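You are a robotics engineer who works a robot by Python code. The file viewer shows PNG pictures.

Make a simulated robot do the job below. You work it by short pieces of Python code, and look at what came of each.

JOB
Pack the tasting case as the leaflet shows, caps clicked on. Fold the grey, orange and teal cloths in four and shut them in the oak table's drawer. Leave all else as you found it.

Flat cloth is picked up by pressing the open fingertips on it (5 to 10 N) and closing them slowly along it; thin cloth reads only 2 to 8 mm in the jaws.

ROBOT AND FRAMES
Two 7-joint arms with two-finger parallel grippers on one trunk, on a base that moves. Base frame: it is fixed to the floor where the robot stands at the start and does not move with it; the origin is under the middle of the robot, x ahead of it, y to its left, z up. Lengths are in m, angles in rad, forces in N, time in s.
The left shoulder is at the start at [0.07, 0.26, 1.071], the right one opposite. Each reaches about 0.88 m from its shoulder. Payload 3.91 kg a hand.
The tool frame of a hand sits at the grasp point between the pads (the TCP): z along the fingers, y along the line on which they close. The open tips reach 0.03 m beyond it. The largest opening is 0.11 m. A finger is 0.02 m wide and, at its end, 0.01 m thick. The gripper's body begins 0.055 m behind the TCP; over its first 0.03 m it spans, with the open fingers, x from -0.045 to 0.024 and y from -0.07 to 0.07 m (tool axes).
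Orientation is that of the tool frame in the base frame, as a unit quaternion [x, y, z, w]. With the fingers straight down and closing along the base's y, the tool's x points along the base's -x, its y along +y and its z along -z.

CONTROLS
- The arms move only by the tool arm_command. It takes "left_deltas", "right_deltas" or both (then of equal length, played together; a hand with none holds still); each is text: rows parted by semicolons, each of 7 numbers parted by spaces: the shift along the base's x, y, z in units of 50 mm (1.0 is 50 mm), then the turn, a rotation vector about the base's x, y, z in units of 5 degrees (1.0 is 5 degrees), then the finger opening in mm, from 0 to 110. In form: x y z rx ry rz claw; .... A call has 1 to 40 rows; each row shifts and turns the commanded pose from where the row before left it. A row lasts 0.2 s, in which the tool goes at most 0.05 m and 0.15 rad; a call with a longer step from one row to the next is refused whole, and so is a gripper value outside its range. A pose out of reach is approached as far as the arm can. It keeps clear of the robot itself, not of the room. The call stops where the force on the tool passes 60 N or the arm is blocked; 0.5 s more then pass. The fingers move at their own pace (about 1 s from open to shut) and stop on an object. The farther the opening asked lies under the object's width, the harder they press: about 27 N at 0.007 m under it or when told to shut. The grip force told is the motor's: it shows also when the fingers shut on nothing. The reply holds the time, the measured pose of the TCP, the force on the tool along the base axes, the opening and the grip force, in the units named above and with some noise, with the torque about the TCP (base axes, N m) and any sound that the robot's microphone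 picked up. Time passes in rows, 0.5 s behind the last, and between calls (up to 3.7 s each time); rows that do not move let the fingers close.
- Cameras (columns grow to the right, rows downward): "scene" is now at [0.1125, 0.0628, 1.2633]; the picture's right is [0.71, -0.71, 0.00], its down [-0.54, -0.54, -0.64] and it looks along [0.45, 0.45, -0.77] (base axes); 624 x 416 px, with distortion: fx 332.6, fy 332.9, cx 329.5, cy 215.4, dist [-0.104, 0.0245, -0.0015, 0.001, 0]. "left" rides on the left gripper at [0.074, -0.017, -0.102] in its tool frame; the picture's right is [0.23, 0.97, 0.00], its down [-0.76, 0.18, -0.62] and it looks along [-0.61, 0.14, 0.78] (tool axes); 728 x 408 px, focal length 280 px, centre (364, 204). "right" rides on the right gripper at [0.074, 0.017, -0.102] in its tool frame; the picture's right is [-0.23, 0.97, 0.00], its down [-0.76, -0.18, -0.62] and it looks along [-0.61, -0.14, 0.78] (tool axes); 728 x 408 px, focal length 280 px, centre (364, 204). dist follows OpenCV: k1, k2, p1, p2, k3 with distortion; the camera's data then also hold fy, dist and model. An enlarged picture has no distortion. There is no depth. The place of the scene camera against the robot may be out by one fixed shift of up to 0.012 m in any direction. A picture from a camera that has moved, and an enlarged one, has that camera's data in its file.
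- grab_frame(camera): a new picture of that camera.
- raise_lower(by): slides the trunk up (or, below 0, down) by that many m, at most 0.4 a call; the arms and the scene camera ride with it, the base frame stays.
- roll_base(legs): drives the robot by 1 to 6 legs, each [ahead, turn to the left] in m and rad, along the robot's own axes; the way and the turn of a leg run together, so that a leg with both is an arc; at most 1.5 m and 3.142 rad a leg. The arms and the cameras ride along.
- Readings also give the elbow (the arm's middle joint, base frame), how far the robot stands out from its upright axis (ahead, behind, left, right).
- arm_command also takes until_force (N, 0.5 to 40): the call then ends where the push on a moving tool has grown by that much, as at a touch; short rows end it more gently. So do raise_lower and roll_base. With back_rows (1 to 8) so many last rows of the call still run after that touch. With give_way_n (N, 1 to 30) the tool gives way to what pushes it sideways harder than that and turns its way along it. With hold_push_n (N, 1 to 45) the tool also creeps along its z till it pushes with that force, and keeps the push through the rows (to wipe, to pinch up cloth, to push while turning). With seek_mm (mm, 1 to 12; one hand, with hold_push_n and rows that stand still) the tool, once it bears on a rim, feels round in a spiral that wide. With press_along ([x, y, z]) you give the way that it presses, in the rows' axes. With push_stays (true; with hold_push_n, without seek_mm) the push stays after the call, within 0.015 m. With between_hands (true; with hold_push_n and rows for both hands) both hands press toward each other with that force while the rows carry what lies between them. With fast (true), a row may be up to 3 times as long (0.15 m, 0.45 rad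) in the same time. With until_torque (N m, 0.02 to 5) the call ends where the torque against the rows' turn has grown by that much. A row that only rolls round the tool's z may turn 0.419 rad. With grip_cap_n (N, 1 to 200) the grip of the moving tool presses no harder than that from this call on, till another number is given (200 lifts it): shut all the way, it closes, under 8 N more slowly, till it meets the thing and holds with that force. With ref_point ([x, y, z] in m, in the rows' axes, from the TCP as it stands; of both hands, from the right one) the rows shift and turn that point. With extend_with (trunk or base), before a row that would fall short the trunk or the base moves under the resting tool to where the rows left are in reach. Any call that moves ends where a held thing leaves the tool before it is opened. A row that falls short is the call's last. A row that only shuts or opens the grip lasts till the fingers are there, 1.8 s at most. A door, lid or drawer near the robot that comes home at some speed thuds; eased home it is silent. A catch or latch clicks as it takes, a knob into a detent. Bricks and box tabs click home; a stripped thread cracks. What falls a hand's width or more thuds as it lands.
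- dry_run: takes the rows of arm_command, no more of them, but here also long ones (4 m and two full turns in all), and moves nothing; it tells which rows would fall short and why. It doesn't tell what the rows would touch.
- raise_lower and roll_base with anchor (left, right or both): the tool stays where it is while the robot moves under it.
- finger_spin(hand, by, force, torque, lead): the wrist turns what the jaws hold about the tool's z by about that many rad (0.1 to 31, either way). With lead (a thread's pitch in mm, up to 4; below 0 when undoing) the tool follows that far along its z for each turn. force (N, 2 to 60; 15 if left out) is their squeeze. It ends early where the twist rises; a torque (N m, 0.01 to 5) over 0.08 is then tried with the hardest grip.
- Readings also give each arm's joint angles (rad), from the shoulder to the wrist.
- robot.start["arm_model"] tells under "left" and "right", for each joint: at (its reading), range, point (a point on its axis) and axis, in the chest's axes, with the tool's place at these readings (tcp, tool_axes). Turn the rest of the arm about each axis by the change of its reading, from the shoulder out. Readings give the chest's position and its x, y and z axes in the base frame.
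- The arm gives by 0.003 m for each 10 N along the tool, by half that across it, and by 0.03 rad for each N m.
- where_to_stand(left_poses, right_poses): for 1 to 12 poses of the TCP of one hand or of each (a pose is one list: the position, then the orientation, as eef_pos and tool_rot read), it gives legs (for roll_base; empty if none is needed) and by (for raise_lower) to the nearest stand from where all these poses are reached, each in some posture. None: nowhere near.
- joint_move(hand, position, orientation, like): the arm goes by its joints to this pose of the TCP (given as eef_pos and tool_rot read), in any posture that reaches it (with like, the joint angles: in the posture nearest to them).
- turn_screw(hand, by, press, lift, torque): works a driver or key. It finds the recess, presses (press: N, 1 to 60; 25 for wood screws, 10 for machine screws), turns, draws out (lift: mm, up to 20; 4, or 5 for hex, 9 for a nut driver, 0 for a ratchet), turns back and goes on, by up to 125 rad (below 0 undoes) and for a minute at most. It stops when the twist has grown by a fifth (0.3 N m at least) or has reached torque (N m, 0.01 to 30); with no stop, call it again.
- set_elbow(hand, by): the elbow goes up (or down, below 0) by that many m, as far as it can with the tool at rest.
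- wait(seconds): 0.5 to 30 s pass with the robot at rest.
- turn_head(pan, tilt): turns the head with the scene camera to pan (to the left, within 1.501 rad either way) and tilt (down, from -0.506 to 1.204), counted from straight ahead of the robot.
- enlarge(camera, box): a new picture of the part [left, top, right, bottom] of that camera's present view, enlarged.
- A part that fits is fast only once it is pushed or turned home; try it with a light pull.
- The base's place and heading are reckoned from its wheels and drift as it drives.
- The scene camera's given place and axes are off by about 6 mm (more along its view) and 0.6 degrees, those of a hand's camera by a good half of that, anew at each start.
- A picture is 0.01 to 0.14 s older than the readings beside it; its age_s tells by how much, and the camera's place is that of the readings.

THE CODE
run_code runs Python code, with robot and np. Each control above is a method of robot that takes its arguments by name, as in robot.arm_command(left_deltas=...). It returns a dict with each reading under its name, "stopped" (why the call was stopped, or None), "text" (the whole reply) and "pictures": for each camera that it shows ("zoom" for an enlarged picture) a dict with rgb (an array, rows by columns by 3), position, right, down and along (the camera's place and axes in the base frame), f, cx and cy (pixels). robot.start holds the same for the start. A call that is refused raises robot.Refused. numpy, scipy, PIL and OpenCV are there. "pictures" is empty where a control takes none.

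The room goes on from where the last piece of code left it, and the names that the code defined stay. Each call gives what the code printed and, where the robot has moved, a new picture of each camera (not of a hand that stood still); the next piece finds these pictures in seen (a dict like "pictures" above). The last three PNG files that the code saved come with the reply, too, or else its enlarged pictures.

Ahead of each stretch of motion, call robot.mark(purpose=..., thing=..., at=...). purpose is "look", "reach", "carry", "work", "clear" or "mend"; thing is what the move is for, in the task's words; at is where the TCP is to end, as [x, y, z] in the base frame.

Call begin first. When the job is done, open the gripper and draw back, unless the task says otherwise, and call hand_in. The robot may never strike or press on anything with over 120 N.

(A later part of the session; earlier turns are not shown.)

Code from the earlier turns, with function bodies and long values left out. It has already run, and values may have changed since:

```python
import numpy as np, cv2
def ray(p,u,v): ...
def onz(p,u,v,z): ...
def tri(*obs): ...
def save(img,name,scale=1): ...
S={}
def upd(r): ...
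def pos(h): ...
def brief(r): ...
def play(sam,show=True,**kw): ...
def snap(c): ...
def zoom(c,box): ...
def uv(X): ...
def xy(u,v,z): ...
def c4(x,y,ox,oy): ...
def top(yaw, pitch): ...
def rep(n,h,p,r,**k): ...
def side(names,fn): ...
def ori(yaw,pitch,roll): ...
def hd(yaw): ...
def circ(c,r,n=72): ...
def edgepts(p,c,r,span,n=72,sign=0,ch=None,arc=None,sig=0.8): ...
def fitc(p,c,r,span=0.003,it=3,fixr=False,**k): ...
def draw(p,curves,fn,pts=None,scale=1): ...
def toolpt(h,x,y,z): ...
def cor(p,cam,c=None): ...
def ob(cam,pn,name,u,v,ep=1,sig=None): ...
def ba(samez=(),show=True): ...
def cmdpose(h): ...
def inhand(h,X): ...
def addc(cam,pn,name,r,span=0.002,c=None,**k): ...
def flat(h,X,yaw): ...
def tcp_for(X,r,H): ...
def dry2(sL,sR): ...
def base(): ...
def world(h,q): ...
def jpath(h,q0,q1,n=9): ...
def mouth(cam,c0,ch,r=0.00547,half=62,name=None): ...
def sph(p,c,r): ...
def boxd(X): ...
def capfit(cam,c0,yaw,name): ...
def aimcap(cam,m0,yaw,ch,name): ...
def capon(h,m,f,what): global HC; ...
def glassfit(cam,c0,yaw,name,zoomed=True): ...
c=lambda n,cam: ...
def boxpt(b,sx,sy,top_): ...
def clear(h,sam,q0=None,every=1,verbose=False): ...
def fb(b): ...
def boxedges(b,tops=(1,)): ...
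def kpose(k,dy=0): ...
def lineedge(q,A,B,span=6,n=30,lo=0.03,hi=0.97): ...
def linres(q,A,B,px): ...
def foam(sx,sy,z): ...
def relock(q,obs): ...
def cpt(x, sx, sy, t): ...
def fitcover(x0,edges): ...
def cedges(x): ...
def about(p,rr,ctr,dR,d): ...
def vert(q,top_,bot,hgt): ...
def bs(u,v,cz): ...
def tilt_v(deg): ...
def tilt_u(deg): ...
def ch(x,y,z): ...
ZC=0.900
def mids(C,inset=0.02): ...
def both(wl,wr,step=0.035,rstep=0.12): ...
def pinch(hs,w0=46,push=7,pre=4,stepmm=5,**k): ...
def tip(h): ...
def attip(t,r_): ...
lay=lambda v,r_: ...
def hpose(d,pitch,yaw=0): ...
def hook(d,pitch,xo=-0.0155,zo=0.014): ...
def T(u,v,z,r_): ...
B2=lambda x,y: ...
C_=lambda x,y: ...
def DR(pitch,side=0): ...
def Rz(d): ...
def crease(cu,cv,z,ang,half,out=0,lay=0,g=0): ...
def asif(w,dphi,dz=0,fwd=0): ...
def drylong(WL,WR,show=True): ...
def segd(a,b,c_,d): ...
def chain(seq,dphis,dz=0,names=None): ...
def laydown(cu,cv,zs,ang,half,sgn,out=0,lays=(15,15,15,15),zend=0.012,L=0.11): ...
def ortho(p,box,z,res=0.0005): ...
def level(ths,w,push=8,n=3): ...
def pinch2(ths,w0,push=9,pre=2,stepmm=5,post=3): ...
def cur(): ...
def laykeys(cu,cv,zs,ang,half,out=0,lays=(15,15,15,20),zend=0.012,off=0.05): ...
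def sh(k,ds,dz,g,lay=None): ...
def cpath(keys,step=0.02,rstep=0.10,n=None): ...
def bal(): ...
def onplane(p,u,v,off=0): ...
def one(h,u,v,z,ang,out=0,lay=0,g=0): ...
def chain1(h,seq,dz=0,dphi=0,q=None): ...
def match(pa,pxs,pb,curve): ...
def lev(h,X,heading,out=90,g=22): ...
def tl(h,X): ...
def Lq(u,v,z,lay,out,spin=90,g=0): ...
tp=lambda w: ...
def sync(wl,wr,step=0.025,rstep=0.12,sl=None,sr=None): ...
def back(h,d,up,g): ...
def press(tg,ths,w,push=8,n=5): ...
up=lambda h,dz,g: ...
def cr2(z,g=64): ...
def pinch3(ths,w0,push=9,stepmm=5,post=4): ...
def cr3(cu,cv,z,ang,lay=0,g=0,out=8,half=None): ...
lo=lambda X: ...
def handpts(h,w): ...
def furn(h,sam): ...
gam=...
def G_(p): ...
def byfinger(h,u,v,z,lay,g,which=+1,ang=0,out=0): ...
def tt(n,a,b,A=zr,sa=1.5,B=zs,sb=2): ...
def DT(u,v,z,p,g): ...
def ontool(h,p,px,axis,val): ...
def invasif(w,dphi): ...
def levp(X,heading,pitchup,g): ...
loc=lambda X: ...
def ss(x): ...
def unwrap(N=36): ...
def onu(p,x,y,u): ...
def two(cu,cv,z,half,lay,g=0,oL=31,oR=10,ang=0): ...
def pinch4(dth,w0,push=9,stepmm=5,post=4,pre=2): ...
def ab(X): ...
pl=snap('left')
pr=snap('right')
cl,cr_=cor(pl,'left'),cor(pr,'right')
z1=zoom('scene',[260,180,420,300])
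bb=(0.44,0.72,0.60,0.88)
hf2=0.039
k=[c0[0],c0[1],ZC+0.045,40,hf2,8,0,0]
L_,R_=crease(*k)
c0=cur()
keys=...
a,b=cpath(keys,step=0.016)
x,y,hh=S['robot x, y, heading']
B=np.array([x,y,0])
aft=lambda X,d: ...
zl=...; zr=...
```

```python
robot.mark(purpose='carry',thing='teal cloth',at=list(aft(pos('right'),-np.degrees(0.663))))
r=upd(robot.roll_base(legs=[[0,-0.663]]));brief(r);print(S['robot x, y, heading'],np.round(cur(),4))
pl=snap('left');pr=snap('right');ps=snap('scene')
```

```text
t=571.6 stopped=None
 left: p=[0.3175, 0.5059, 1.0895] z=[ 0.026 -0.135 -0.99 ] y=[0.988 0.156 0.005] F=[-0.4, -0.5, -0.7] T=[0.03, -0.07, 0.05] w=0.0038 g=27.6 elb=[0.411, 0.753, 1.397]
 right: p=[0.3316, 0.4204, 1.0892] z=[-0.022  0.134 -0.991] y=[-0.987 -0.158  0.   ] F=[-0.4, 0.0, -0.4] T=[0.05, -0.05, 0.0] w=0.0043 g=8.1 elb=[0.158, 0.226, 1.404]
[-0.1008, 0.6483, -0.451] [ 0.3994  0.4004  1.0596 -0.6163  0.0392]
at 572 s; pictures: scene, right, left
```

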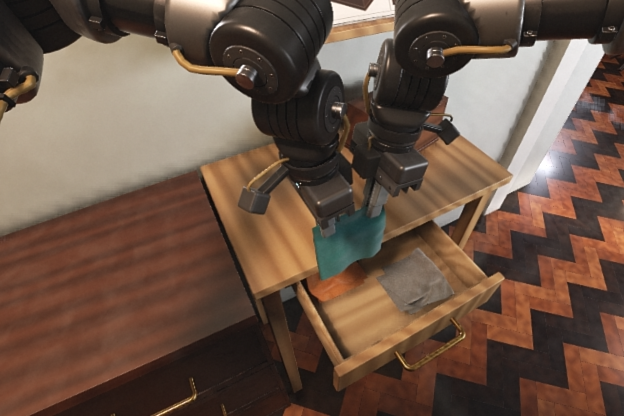

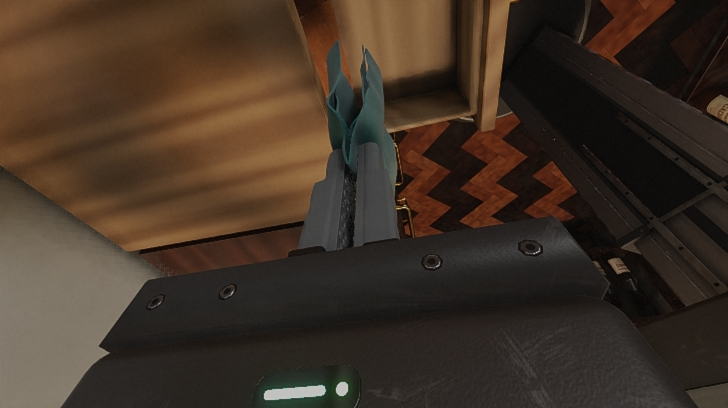

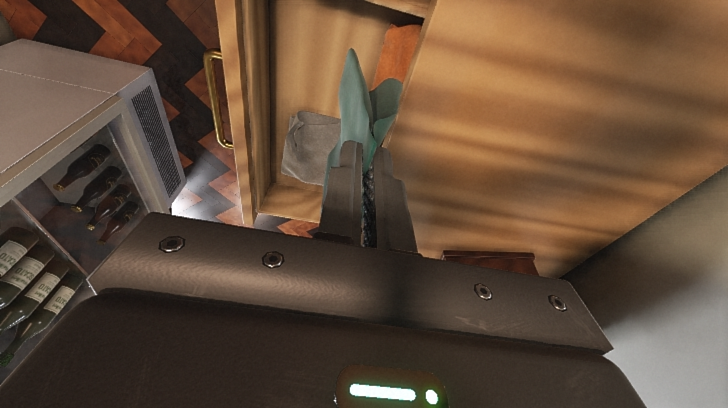

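```python
z1=zoom('scene',[270,200,520,400])
def seg(a,b,n=40): return np.array([xy(*(np.array(a)+(np.array(b)-np.array(a))*t)) for t in np.linspace(0,1,n)])
cur_=[seg((0.249,0.10,0.866),(0.249,0.503,0.866)),seg((0.268,0.10,0.866),(0.268,0.503,0.866)),seg((0.44,-0.07,0.90),(0.44,0.575,0.90)),seg((0.268,0.476,0.849),(0.45,0.476,0.849)),seg((0.277,0.13,0.769),(0.277,0.476,0.769)),seg((0.277,0.476,0.769),(0.45,0.476,0.769)),seg((0.277,0.13,0.769),(0.45,0.13,0.769)),seg((0.44,0.575,0.90),(0.8,0.575,0.90))]
draw(G_(cor(z1,'scene')),cur_,'a.png',scale=2);draw(G_(cor(pl,'left')),cur_,'b.png',scale=2);draw(G_(cor(pr,'right')),cur_,'c.png',scale=2)
```

```text
at 572 s; pictures: a.png, b.png, c.png
```

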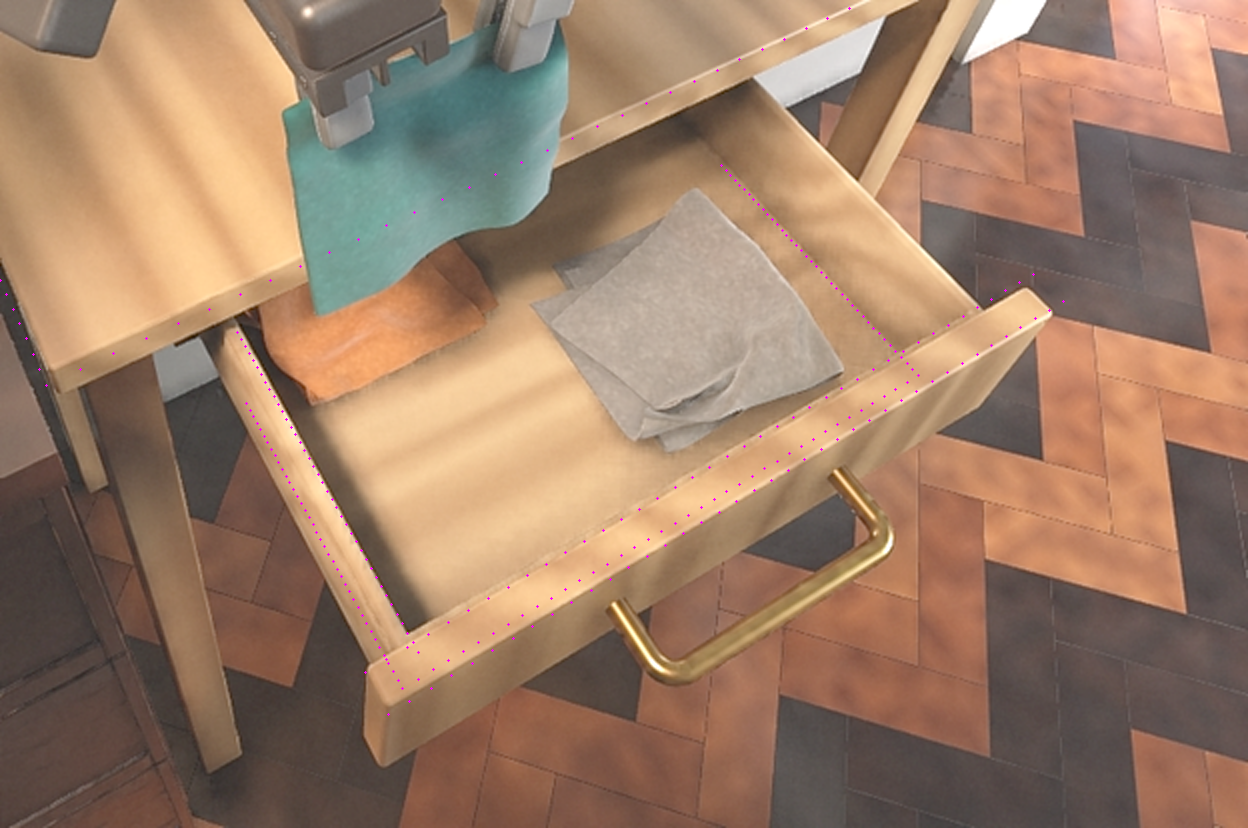

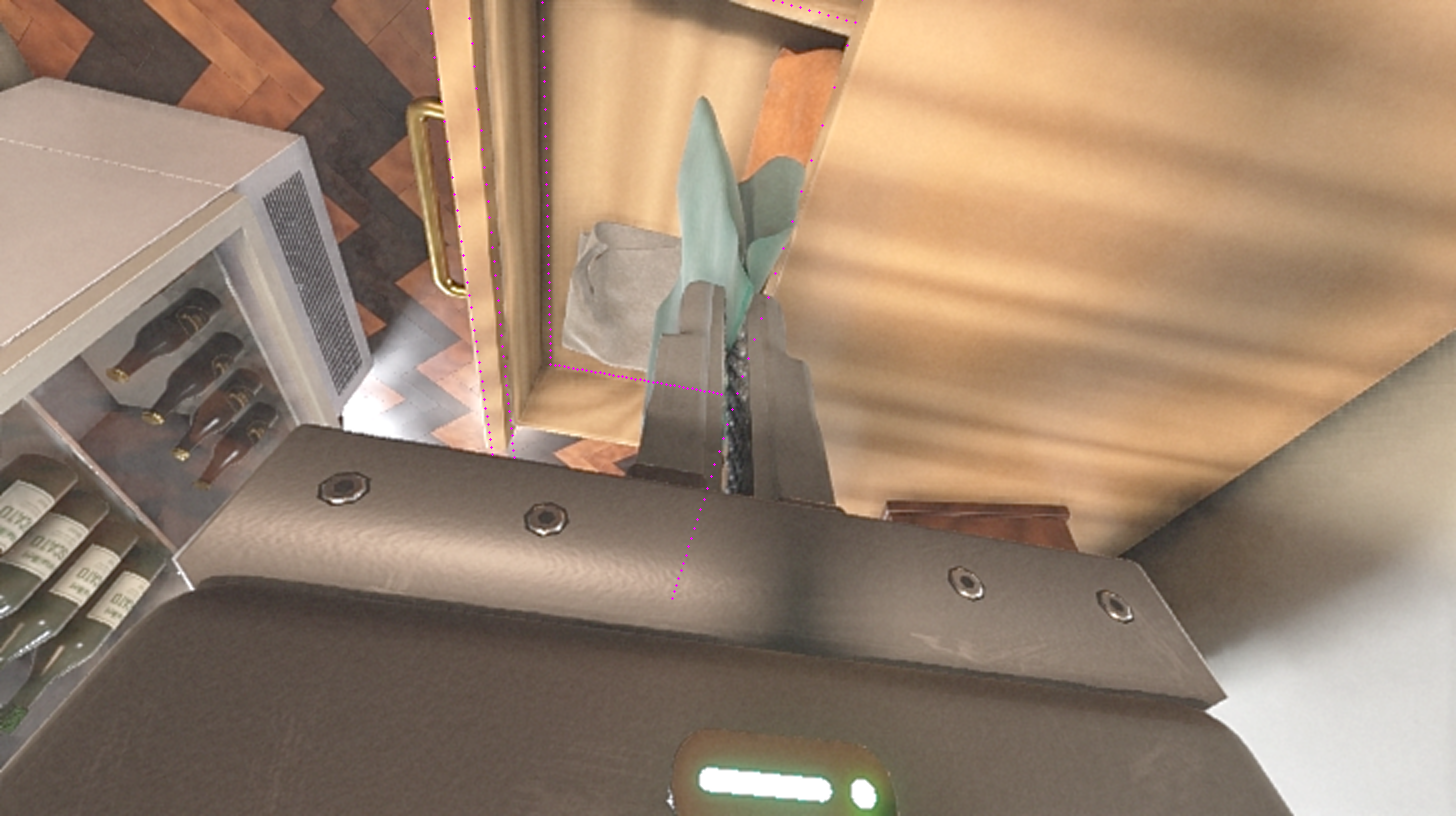

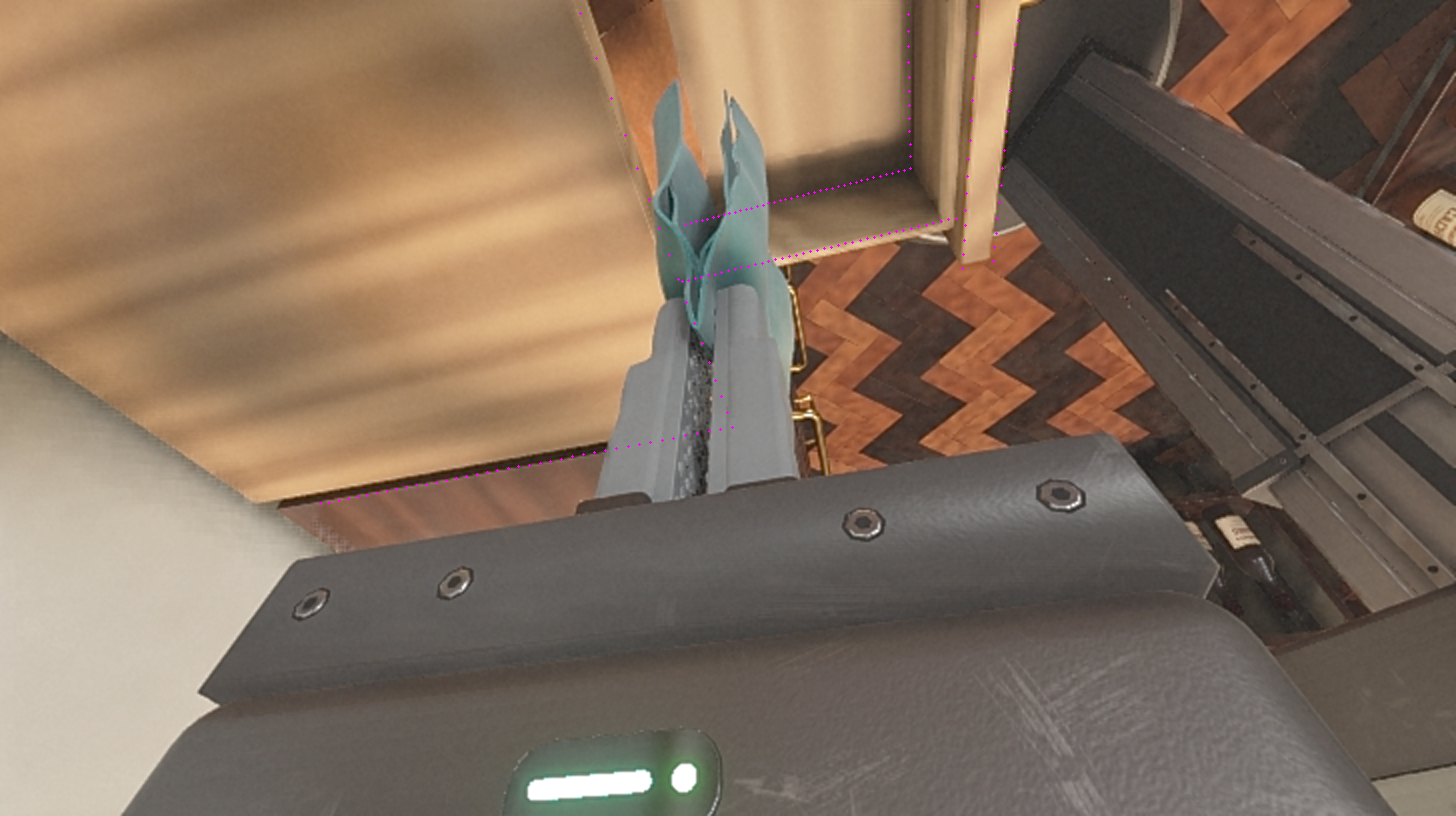

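```python
zc_=cor(z1,'scene');cl,cr_=cor(pl,'left'),cor(pr,'right')
X,e=tri((zc_,158.5,157),(cl,351,48));print(uv(X).round(4),e)
X,e=tri((zc_,274,100),(cr_,365,47));print(uv(X).round(4),e)
for q in((339,40),(363,45),(366,49)): 
    o,d=ray(cr_,*q);print([uv(o+d*(z-o[2])/d[2]).round(3) for z in(0.95,0.96,0.97)])
c0=cur();vc=0.386
def K_(u,z,lay,g=0,ang=-0.6): return [u,vc,z,ang,hf2,8,lay,g]
keys1=[list(c0[:4])+[hf2,8,0,0],K_(0.372,1.01,0),K_(0.358,0.94,2),K_(0.362,0.895,6),K_(0.39,0.886,17),K_(0.419,0.882,27)]
keys2=[keys1[-1],K_(0.412,0.870,26),K_(0.388,0.860,18),K_(0.365,0.850,11),K_(0.341,0.827,5),K_(0.311,0.796,0)]
a,b=cpath(keys1,step=0.016,rstep=0.08);a2,b2=cpath(keys2,step=0.010,rstep=0.07);print(len(a),len(a2))
furn('left',a+a2);furn('right',b+b2)
chain(list(zip(a+a2,b+b2))[::4]+[(a2[-1],b2[-1])],[0]*30)
dry2(a+a2,b+b2)
```

```text
[0.3831 0.4609 0.9542] [0.0015, 0.0015]
[0.3844 0.3397 0.9531] [0.0002, 0.0002]
[array([0.402, 0.331, 0.95 ]), array([0.401, 0.329, 0.96 ]), array([0.4  , 0.326, 0.97 ])]
[array([0.386, 0.339, 0.95 ]), array([0.385, 0.336, 0.96 ]), array([0.385, 0.333, 0.97 ])]
[array([0.384, 0.342, 0.95 ]), array([0.384, 0.339, 0.96 ]), array([0.383, 0.336, 0.97 ])]
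18 15
left {'table': (0.011, 17), 'panel': (0.011, 32), 'fwall': (0.015, 32), 'lwall': (0.031, 32), 'rwall': (0.263, 32), 'cab': (0.087, 19)}
right {'table': (0.012, 17), 'panel': (0.011, 32), 'fwall': (0.014, 32), 'lwall': (0.102, 32), 'rwall': (0.112, 32), 'cab': (0.205, 29)}
0 L err 0.00 m 0.26 [ 1.98  0.21 -1.76  2.06 -1.2   0.19  2.48] | R err 0.00 m 0.36 [ 2.    0.12 -1.9   1.7  -1.11  0.46  1.02] | arms 0.124
1 L err 0.00 m 0.31 [ 1.89  0.12 -1.82  2.05 -1.16  0.06  2.54] | R err 0.00 m 0.40 [ 1.91  0.18 -1.95  1.81 -1.06  0.33  1.05] | arms 0.124
2 L err 0.00 m 0.33 [ 1.78  0.05 -1.91  2.04 -1.14 -0.09  2.57] | R err 0.00 m 0.46 [ 1.8   0.19 -2.    1.86 -1.01  0.16  1.05] | arms 0.124
3 L err 0.00 m 0.31 [ 1.7  -0.04 -2.02  1.99 -1.16 -0.26  2.6 ] | R err 0.00 m 0.53 [ 1.69  0.22 -2.04  1.87 -0.92 -0.07  0.99] | arms 0.124
4 L err 0.00 m 0.17 [ 1.71 -0.19 -2.16  1.95 -1.3  -0.4   2.74] | R err 0.00 m 0.54 [ 1.6   0.28 -2.03  1.9  -0.74 -0.38  0.85] | arms 0.124
5 L err 0.00 m 0.20 [ 1.68 -0.19 -2.17  1.93 -1.26 -0.41  2.72] | R err 0.00 m 0.53 [ 1.57  0.28 -2.03  1.89 -0.76 -0.37  0.84] | arms 0.124
6 L err 0.00 m 0.31 [ 1.62 -0.09 -2.1   1.93 -1.13 -0.35  2.59] | R err 0.00 m 0.52 [ 1.57  0.24 -2.04  1.84 -0.9  -0.18  0.93] | arms 0.124
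7 L err 0.00 m 0.34 [ 1.52 -0.06 -2.08  1.89 -1.06 -0.34  2.51] | R err 0.00 m 0.50 [ 1.53  0.22 -2.07  1.8  -0.94 -0.12  0.92] | arms 0.124
8 L err 0.00 m 0.34 [ 1.45 -0.06 -2.08  1.85 -1.03 -0.36  2.47] | R err 0.00 m 0.48 [ 1.48  0.22 -2.08  1.79 -0.95 -0.11  0.91] | arms 0.124
9 L err 0.00 m 0.35 [ 1.44 -0.06 -2.07  1.85 -1.04 -0.36  2.46] | R err 0.00 m 0.49 [ 1.47  0.22 -2.07  1.79 -0.96 -0.11  0.91] | arms 0.124
every row is in reach
at 572 s; pictures: scene
```

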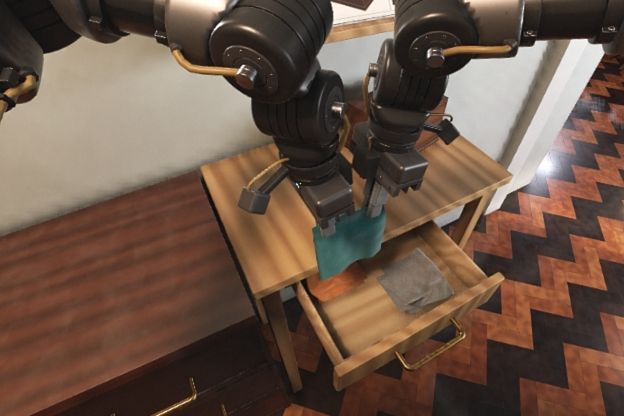

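```python
robot.mark(purpose='carry',thing='teal cloth',at=list(b2[-1][0]))
play({'left':a,'right':b})
zl=zoom('left',[230,0,510,200]);zr=zoom('right',[220,0,500,200])
save(np.hstack([gam(zl),gam(zr)]),'h.png')
z1=zoom('scene',[270,220,450,380]);save(G_(z1),'z1.png',1.5)
```

```text
t=575.8 stopped=None
 left: p=[0.3262, 0.4937, 0.9087] z=[ 0.462 -0.069 -0.884] y=[0.882 0.141 0.45 ] F=[0.0, -0.8, -0.5] T=[0.04, 0.0, 0.05] w=0.0038 g=27.0 elb=[0.359, 0.606, 1.291]
 right: p=[0.3405, 0.4082, 0.9081] z=[ 0.423  0.205 -0.883] y=[-0.88  -0.142 -0.454] F=[-0.5, 0.3, -0.2] T=[-0.03, -0.05, -0.02] w=0.0043 g=8.0 elb=[0.149, 0.155, 1.247]
  | left joints allow a turn about the tool's z of: [3.142, -0.175]
  | right joints allow a turn about the tool's z of: [2.269, -3.142]
at 576 s; pictures: scene, right, left, h.png, z1.png
```

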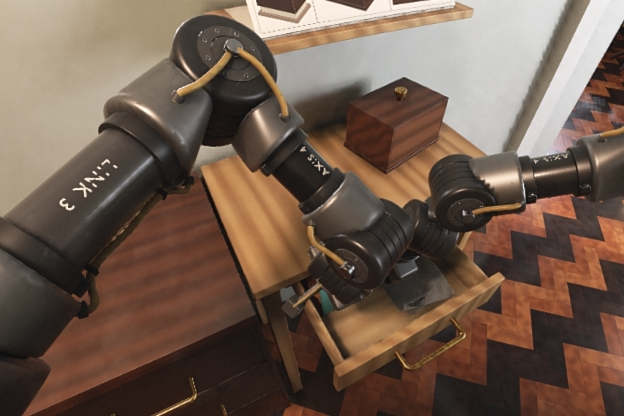

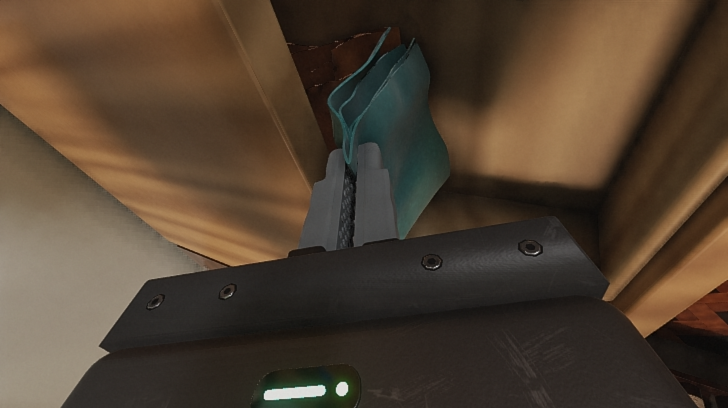

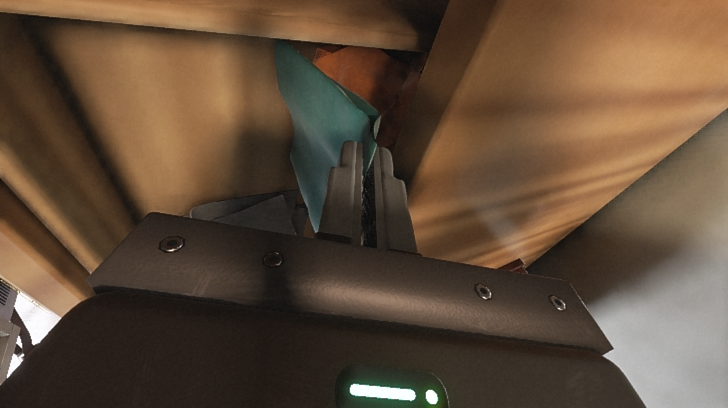

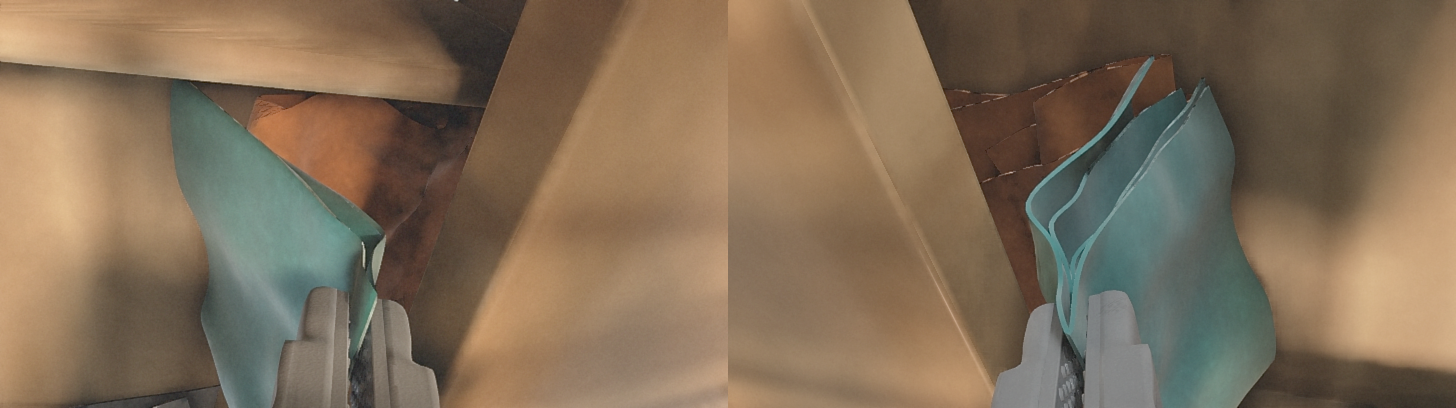

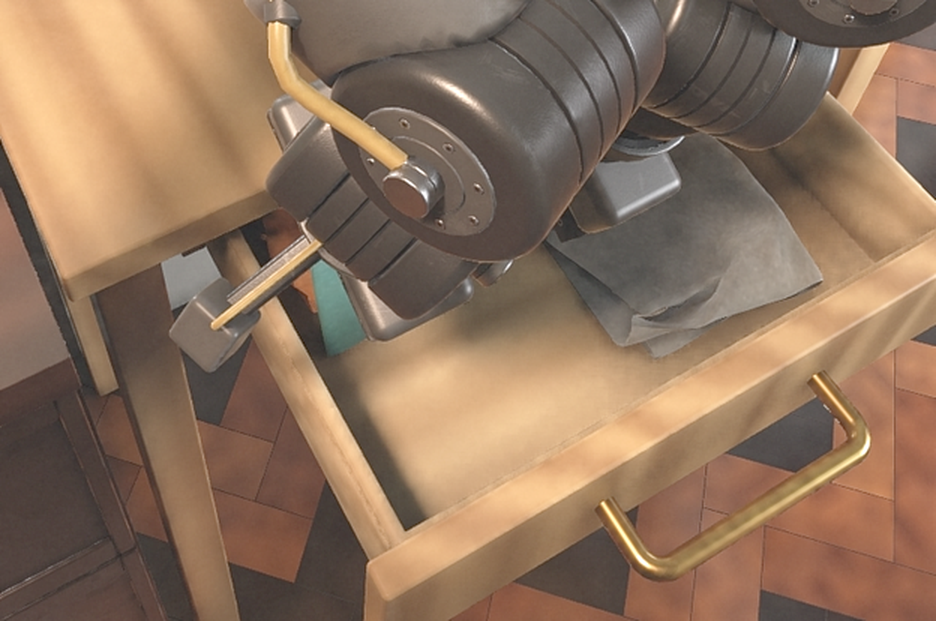

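```python
pl=snap('left');pr=snap('right');cl,cr_=cor(pl,'left'),cor(pr,'right');zc_=cor(z1,'scene')
X,e=tri((zc_,330/1.5,357/1.5),(cl,280,41));print(uv(X).round(4),e)
for n,p,q in(('L near',cl,(280,41)),('R1',cr_,(389,27)),('R2',cr_,(403,43)),('R3',cr_,(413,38)),('R4',cr_,(417,43))):
    o,d=ray(p,*q);print(n,[uv(o+d*(z-o[2])/d[2]).round(3) for z in(0.771,0.78,0.79)])
zl=zoom('left',[250,20,400,130]);zr=zoom('right',[320,10,470,120])
g2=lambda p:np.clip((p['rgb']/255.)**0.55*255*1.3,0,255).astype(np.uint8)
save(np.hstack([g2(zl),g2(zr)]),'h.png')
```

```text
[0.3971 0.4497 0.7847] [0.0029, 0.0029]
L near [array([0.402, 0.442, 0.771]), array([0.4  , 0.445, 0.78 ]), array([0.398, 0.449, 0.79 ])]
R1 [array([0.438, 0.317, 0.771]), array([0.433, 0.315, 0.78 ]), array([0.429, 0.312, 0.79 ])]
R2 [array([0.429, 0.329, 0.771]), array([0.425, 0.325, 0.78 ]), array([0.421, 0.322, 0.79 ])]
R3 [array([0.421, 0.326, 0.771]), array([0.417, 0.323, 0.78 ]), array([0.414, 0.32 , 0.79 ])]
R4 [array([0.418, 0.33 , 0.771]), array([0.415, 0.326, 0.78 ]), array([0.411, 0.323, 0.79 ])]
at 576 s; pictures: h.png
```

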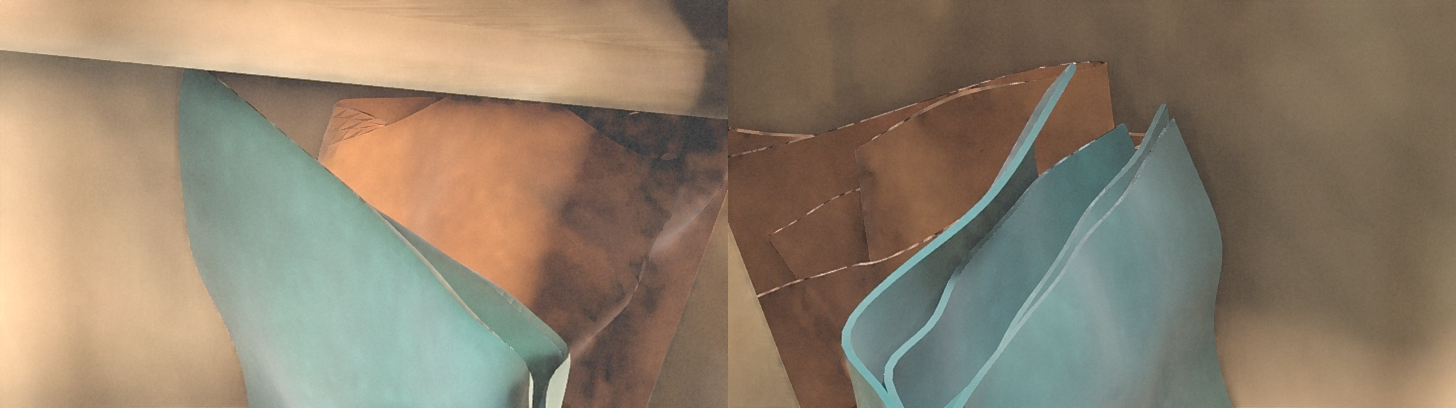

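```python
keys2=[K_(0.419,0.882,27),K_(0.417,0.869,27),K_(0.386,0.865,26),K_(0.364,0.852,23),K_(0.341,0.828,15),K_(0.323,0.809,8),K_(0.312,0.796,2)]
a2,b2=cpath(keys2,step=0.010,rstep=0.07);print(len(a2))
furn('left',a2);furn('right',b2)
chain(list(zip(a2,b2))[::3]+[(a2[-1],b2[-1])],[0]*30)
ok=dry2(a2,b2)
```

```text
16
left {'table': (0.011, 0), 'panel': (0.009, 15), 'fwall': (0.015, 15), 'lwall': (0.03, 15), 'rwall': (0.263, 15), 'cab': (0.084, 1)}
right {'table': (0.012, 0), 'panel': (0.009, 15), 'fwall': (0.014, 15), 'lwall': (0.101, 15), 'rwall': (0.112, 15), 'cab': (0.206, 12)}
0 L err 0.00 m 0.17 [ 1.71 -0.21 -2.2   1.94 -1.29 -0.41  2.75] | R err 0.00 m 0.55 [ 1.56  0.29 -2.01  1.89 -0.73 -0.42  0.8 ] | arms 0.124
1 L err 0.00 m 0.14 [ 1.68 -0.26 -2.2   1.93 -1.31 -0.42  2.8 ] | R err 0.00 m 0.55 [ 1.54  0.32 -2.01  1.94 -0.73 -0.46  0.8 ] | arms 0.124
2 L err 0.00 m 0.11 [ 1.66 -0.3  -2.19  1.94 -1.31 -0.41  2.84] | R err 0.00 m 0.52 [ 1.52  0.35 -2.02  2.   -0.77 -0.48  0.83] | arms 0.124
3 L err 0.00 m 0.15 [ 1.6  -0.25 -2.16  1.92 -1.23 -0.41  2.77] | R err 0.00 m 0.54 [ 1.5   0.33 -2.03  1.97 -0.83 -0.41  0.87] | arms 0.124
4 L err 0.00 m 0.23 [ 1.53 -0.17 -2.13  1.89 -1.13 -0.41  2.64] | R err 0.00 m 0.52 [ 1.48  0.29 -2.04  1.9  -0.9  -0.29  0.89] | arms 0.124
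5 L err 0.00 m 0.31 [ 1.47 -0.09 -2.1   1.85 -1.04 -0.37  2.5 ] | R err 0.00 m 0.50 [ 1.46  0.25 -2.05  1.81 -0.97 -0.17  0.9 ] | arms 0.124
6 L err 0.00 m 0.31 [ 1.46 -0.09 -2.09  1.85 -1.05 -0.38  2.5 ] | R err 0.00 m 0.49 [ 1.45  0.25 -2.04  1.81 -0.97 -0.17  0.9 ] | arms 0.124
every row is in reach
at 576 s; pictures: scene
```

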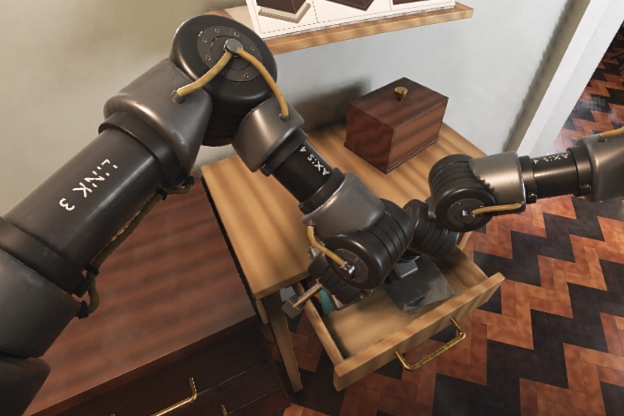

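```python
robot.mark(purpose='carry',thing='teal cloth',at=list(b2[-1][0]))
aa,bb_=cpath(keys2[:4],step=0.010,rstep=0.07)
play({'left':aa,'right':bb_})
zl=zoom('left',[250,0,510,200]);zr=zoom('right',[220,0,480,200])
save(np.hstack([g2(zl),g2(zr)]),'h.png')
```

```text
t=578.3 stopped=None
 left: p=[0.2738, 0.4831, 0.8788] z=[ 0.412 -0.073 -0.908] y=[0.906 0.144 0.399] F=[-0.1, -0.3, -0.3] T=[0.0, 0.0, 0.02] w=0.0038 g=27.1 elb=[0.336, 0.581, 1.2589]
 right: p=[0.2876, 0.3981, 0.8799] z=[ 0.357  0.204 -0.911] y=[-0.91  -0.141 -0.389] F=[-0.3, 0.5, -0.4] T=[-0.06, -0.05, -0.03] w=0.0043 g=7.4 elb=[0.135, 0.139, 1.232]
  | left joints allow a turn about the tool's z of: [3.142, -0.175]
  | right joints allow a turn about the tool's z of: [2.269, -3.142]
at 578 s; pictures: scene, right, left, h.png
```

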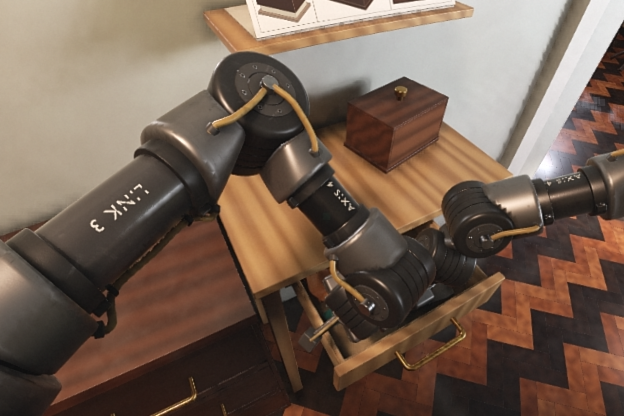

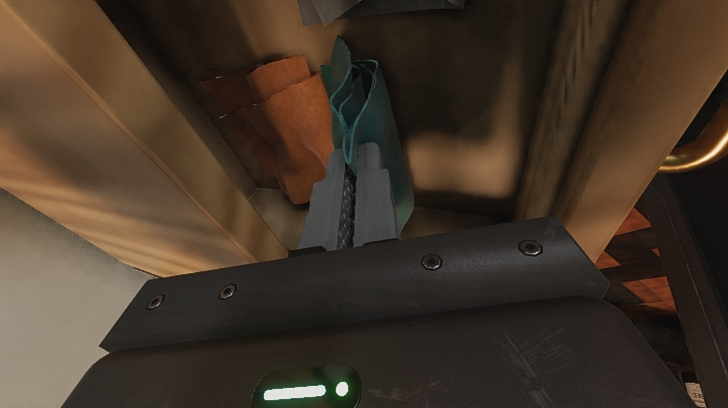

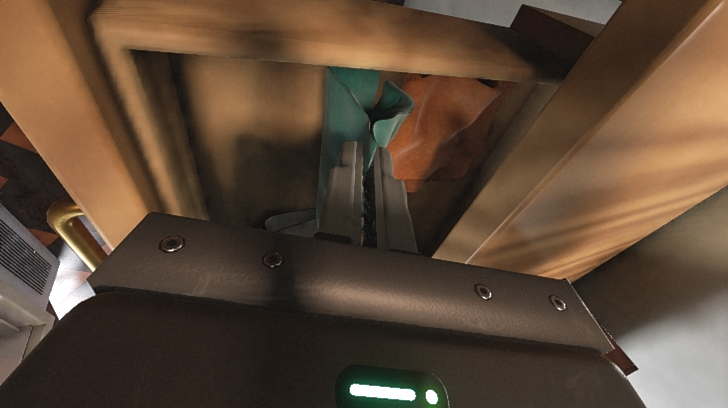

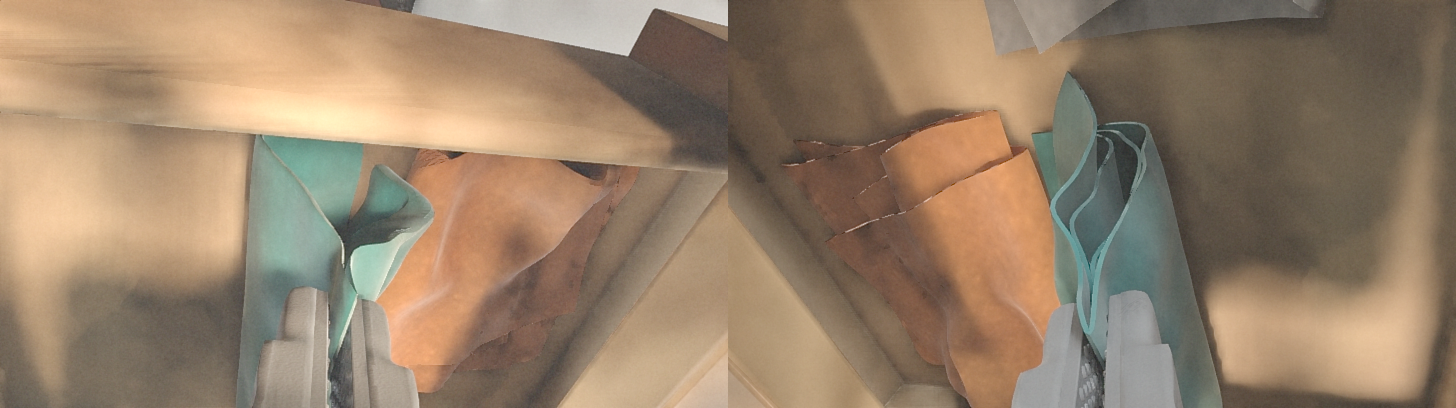

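```python
pl=snap('left');pr=snap('right');cl,cr_=cor(pl,'left'),cor(pr,'right')
zl=zoom('left',[310,55,440,160]);zr=zoom('right',[290,25,420,150])
save(g2(zl),'a.png',2);save(g2(zr),'b.png',2)
for n,p,q in(('L top corner',cl,(386,81)),('L top bulge',cl,(413,104)),('L bottom end',cl,(378,72)),('L bend',cl,(327,67)),('R outer corner',cr_,(339,35)),('R bottom end',cr_,(320,65)),('R bend',cr_,(376,62)),('R inner',cr_,(357,68))):
    o,d=ray(p,*q);print(n,[uv(o+d*(z-o[2])/d[2]).round(3) for z in(0.773,0.785,0.80)])
```

```text
L top corner [array([0.412, 0.432, 0.773]), array([0.405, 0.438, 0.785]), array([0.396, 0.445, 0.8  ])]
L top bulge [array([0.444, 0.414, 0.773]), array([0.434, 0.421, 0.785]), array([0.423, 0.429, 0.8  ])]
L bottom end [array([0.404, 0.438, 0.773]), array([0.397, 0.443, 0.785]), array([0.389, 0.45 , 0.8  ])]
L bend [array([0.366, 0.44 , 0.773]), array([0.362, 0.445, 0.785]), array([0.357, 0.451, 0.8  ])]
R outer corner [array([0.396, 0.308, 0.773]), array([0.39 , 0.305, 0.785]), array([0.381, 0.301, 0.8  ])]
R bottom end [array([0.419, 0.326, 0.773]), array([0.41 , 0.321, 0.785]), array([0.4  , 0.315, 0.8  ])]
R bend [array([0.375, 0.328, 0.773]), array([0.369, 0.323, 0.785]), array([0.363, 0.317, 0.8  ])]
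R inner [array([0.39 , 0.33 , 0.773]), array([0.383, 0.326, 0.785]), array([0.375, 0.32 , 0.8  ])]
at 578 s; pictures: a.png, b.png
```

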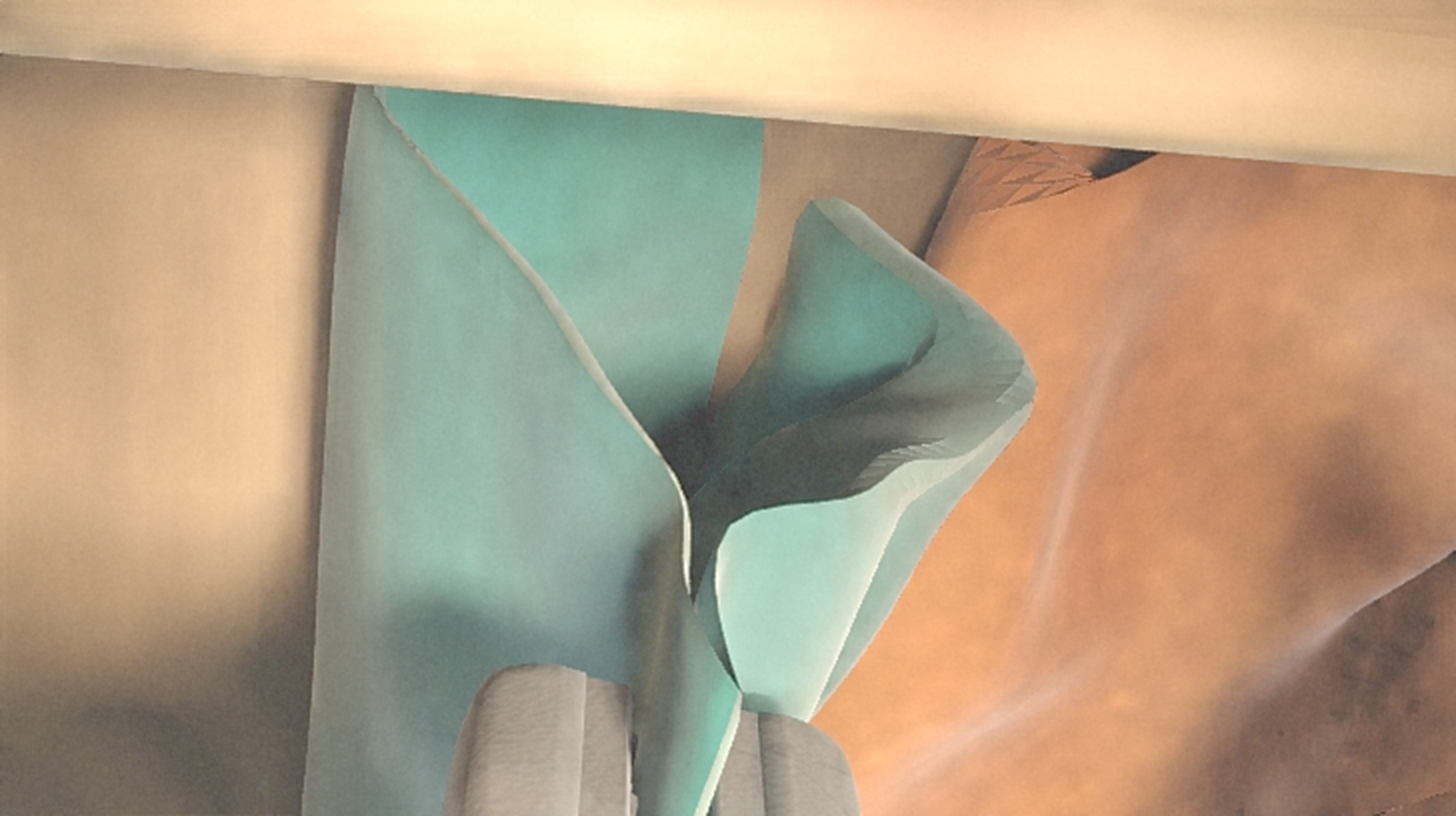

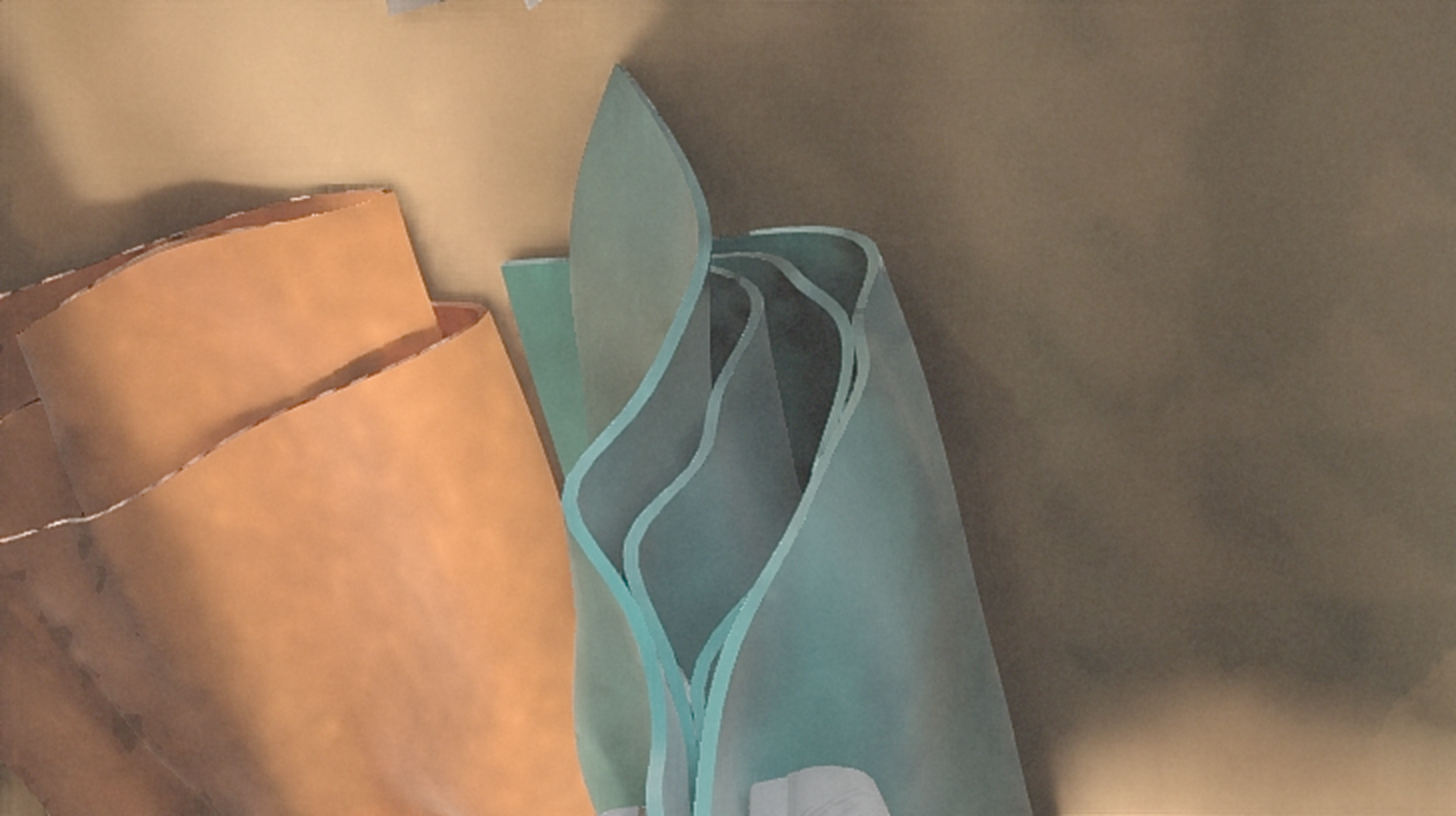

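```python
robot.mark(purpose='carry',thing='teal cloth',at=list(b2[-1][0]))
aa,bb_=cpath(keys2[3:],step=0.010,rstep=0.07)
play({'left':aa,'right':bb_})
pl=snap('left');pr=snap('right');cl,cr_=cor(pl,'left'),cor(pr,'right')
zl=zoom('left',[300,40,560,220]);zr=zoom('right',[170,30,430,210])
save(g2(zl),'a.png',2);save(g2(zr),'b.png',2)
```

```text
t=580.7 stopped=None
 left: p=[0.2331, 0.4767, 0.8267] z=[ 0.051 -0.135 -0.99 ] y=[0.986 0.163 0.028] F=[0.2, -0.4, -0.1] T=[0.04, -0.02, 0.01] w=0.0038 g=26.8 elb=[0.385, 0.645, 1.193]
 right: p=[0.2472, 0.3914, 0.8257] z=[ 0.014  0.143 -0.99 ] y=[-0.987 -0.156 -0.037] F=[-0.3, 0.1, -0.5] T=[0.04, -0.07, -0.01] w=0.0043 g=7.4 elb=[0.161, 0.175, 1.216]
  | left joints allow a turn about the tool's z of: [3.142, -0.524]
  | right joints allow a turn about the tool's z of: [2.094, -3.142]
at 581 s; pictures: scene, right, left, a.png, b.png
```

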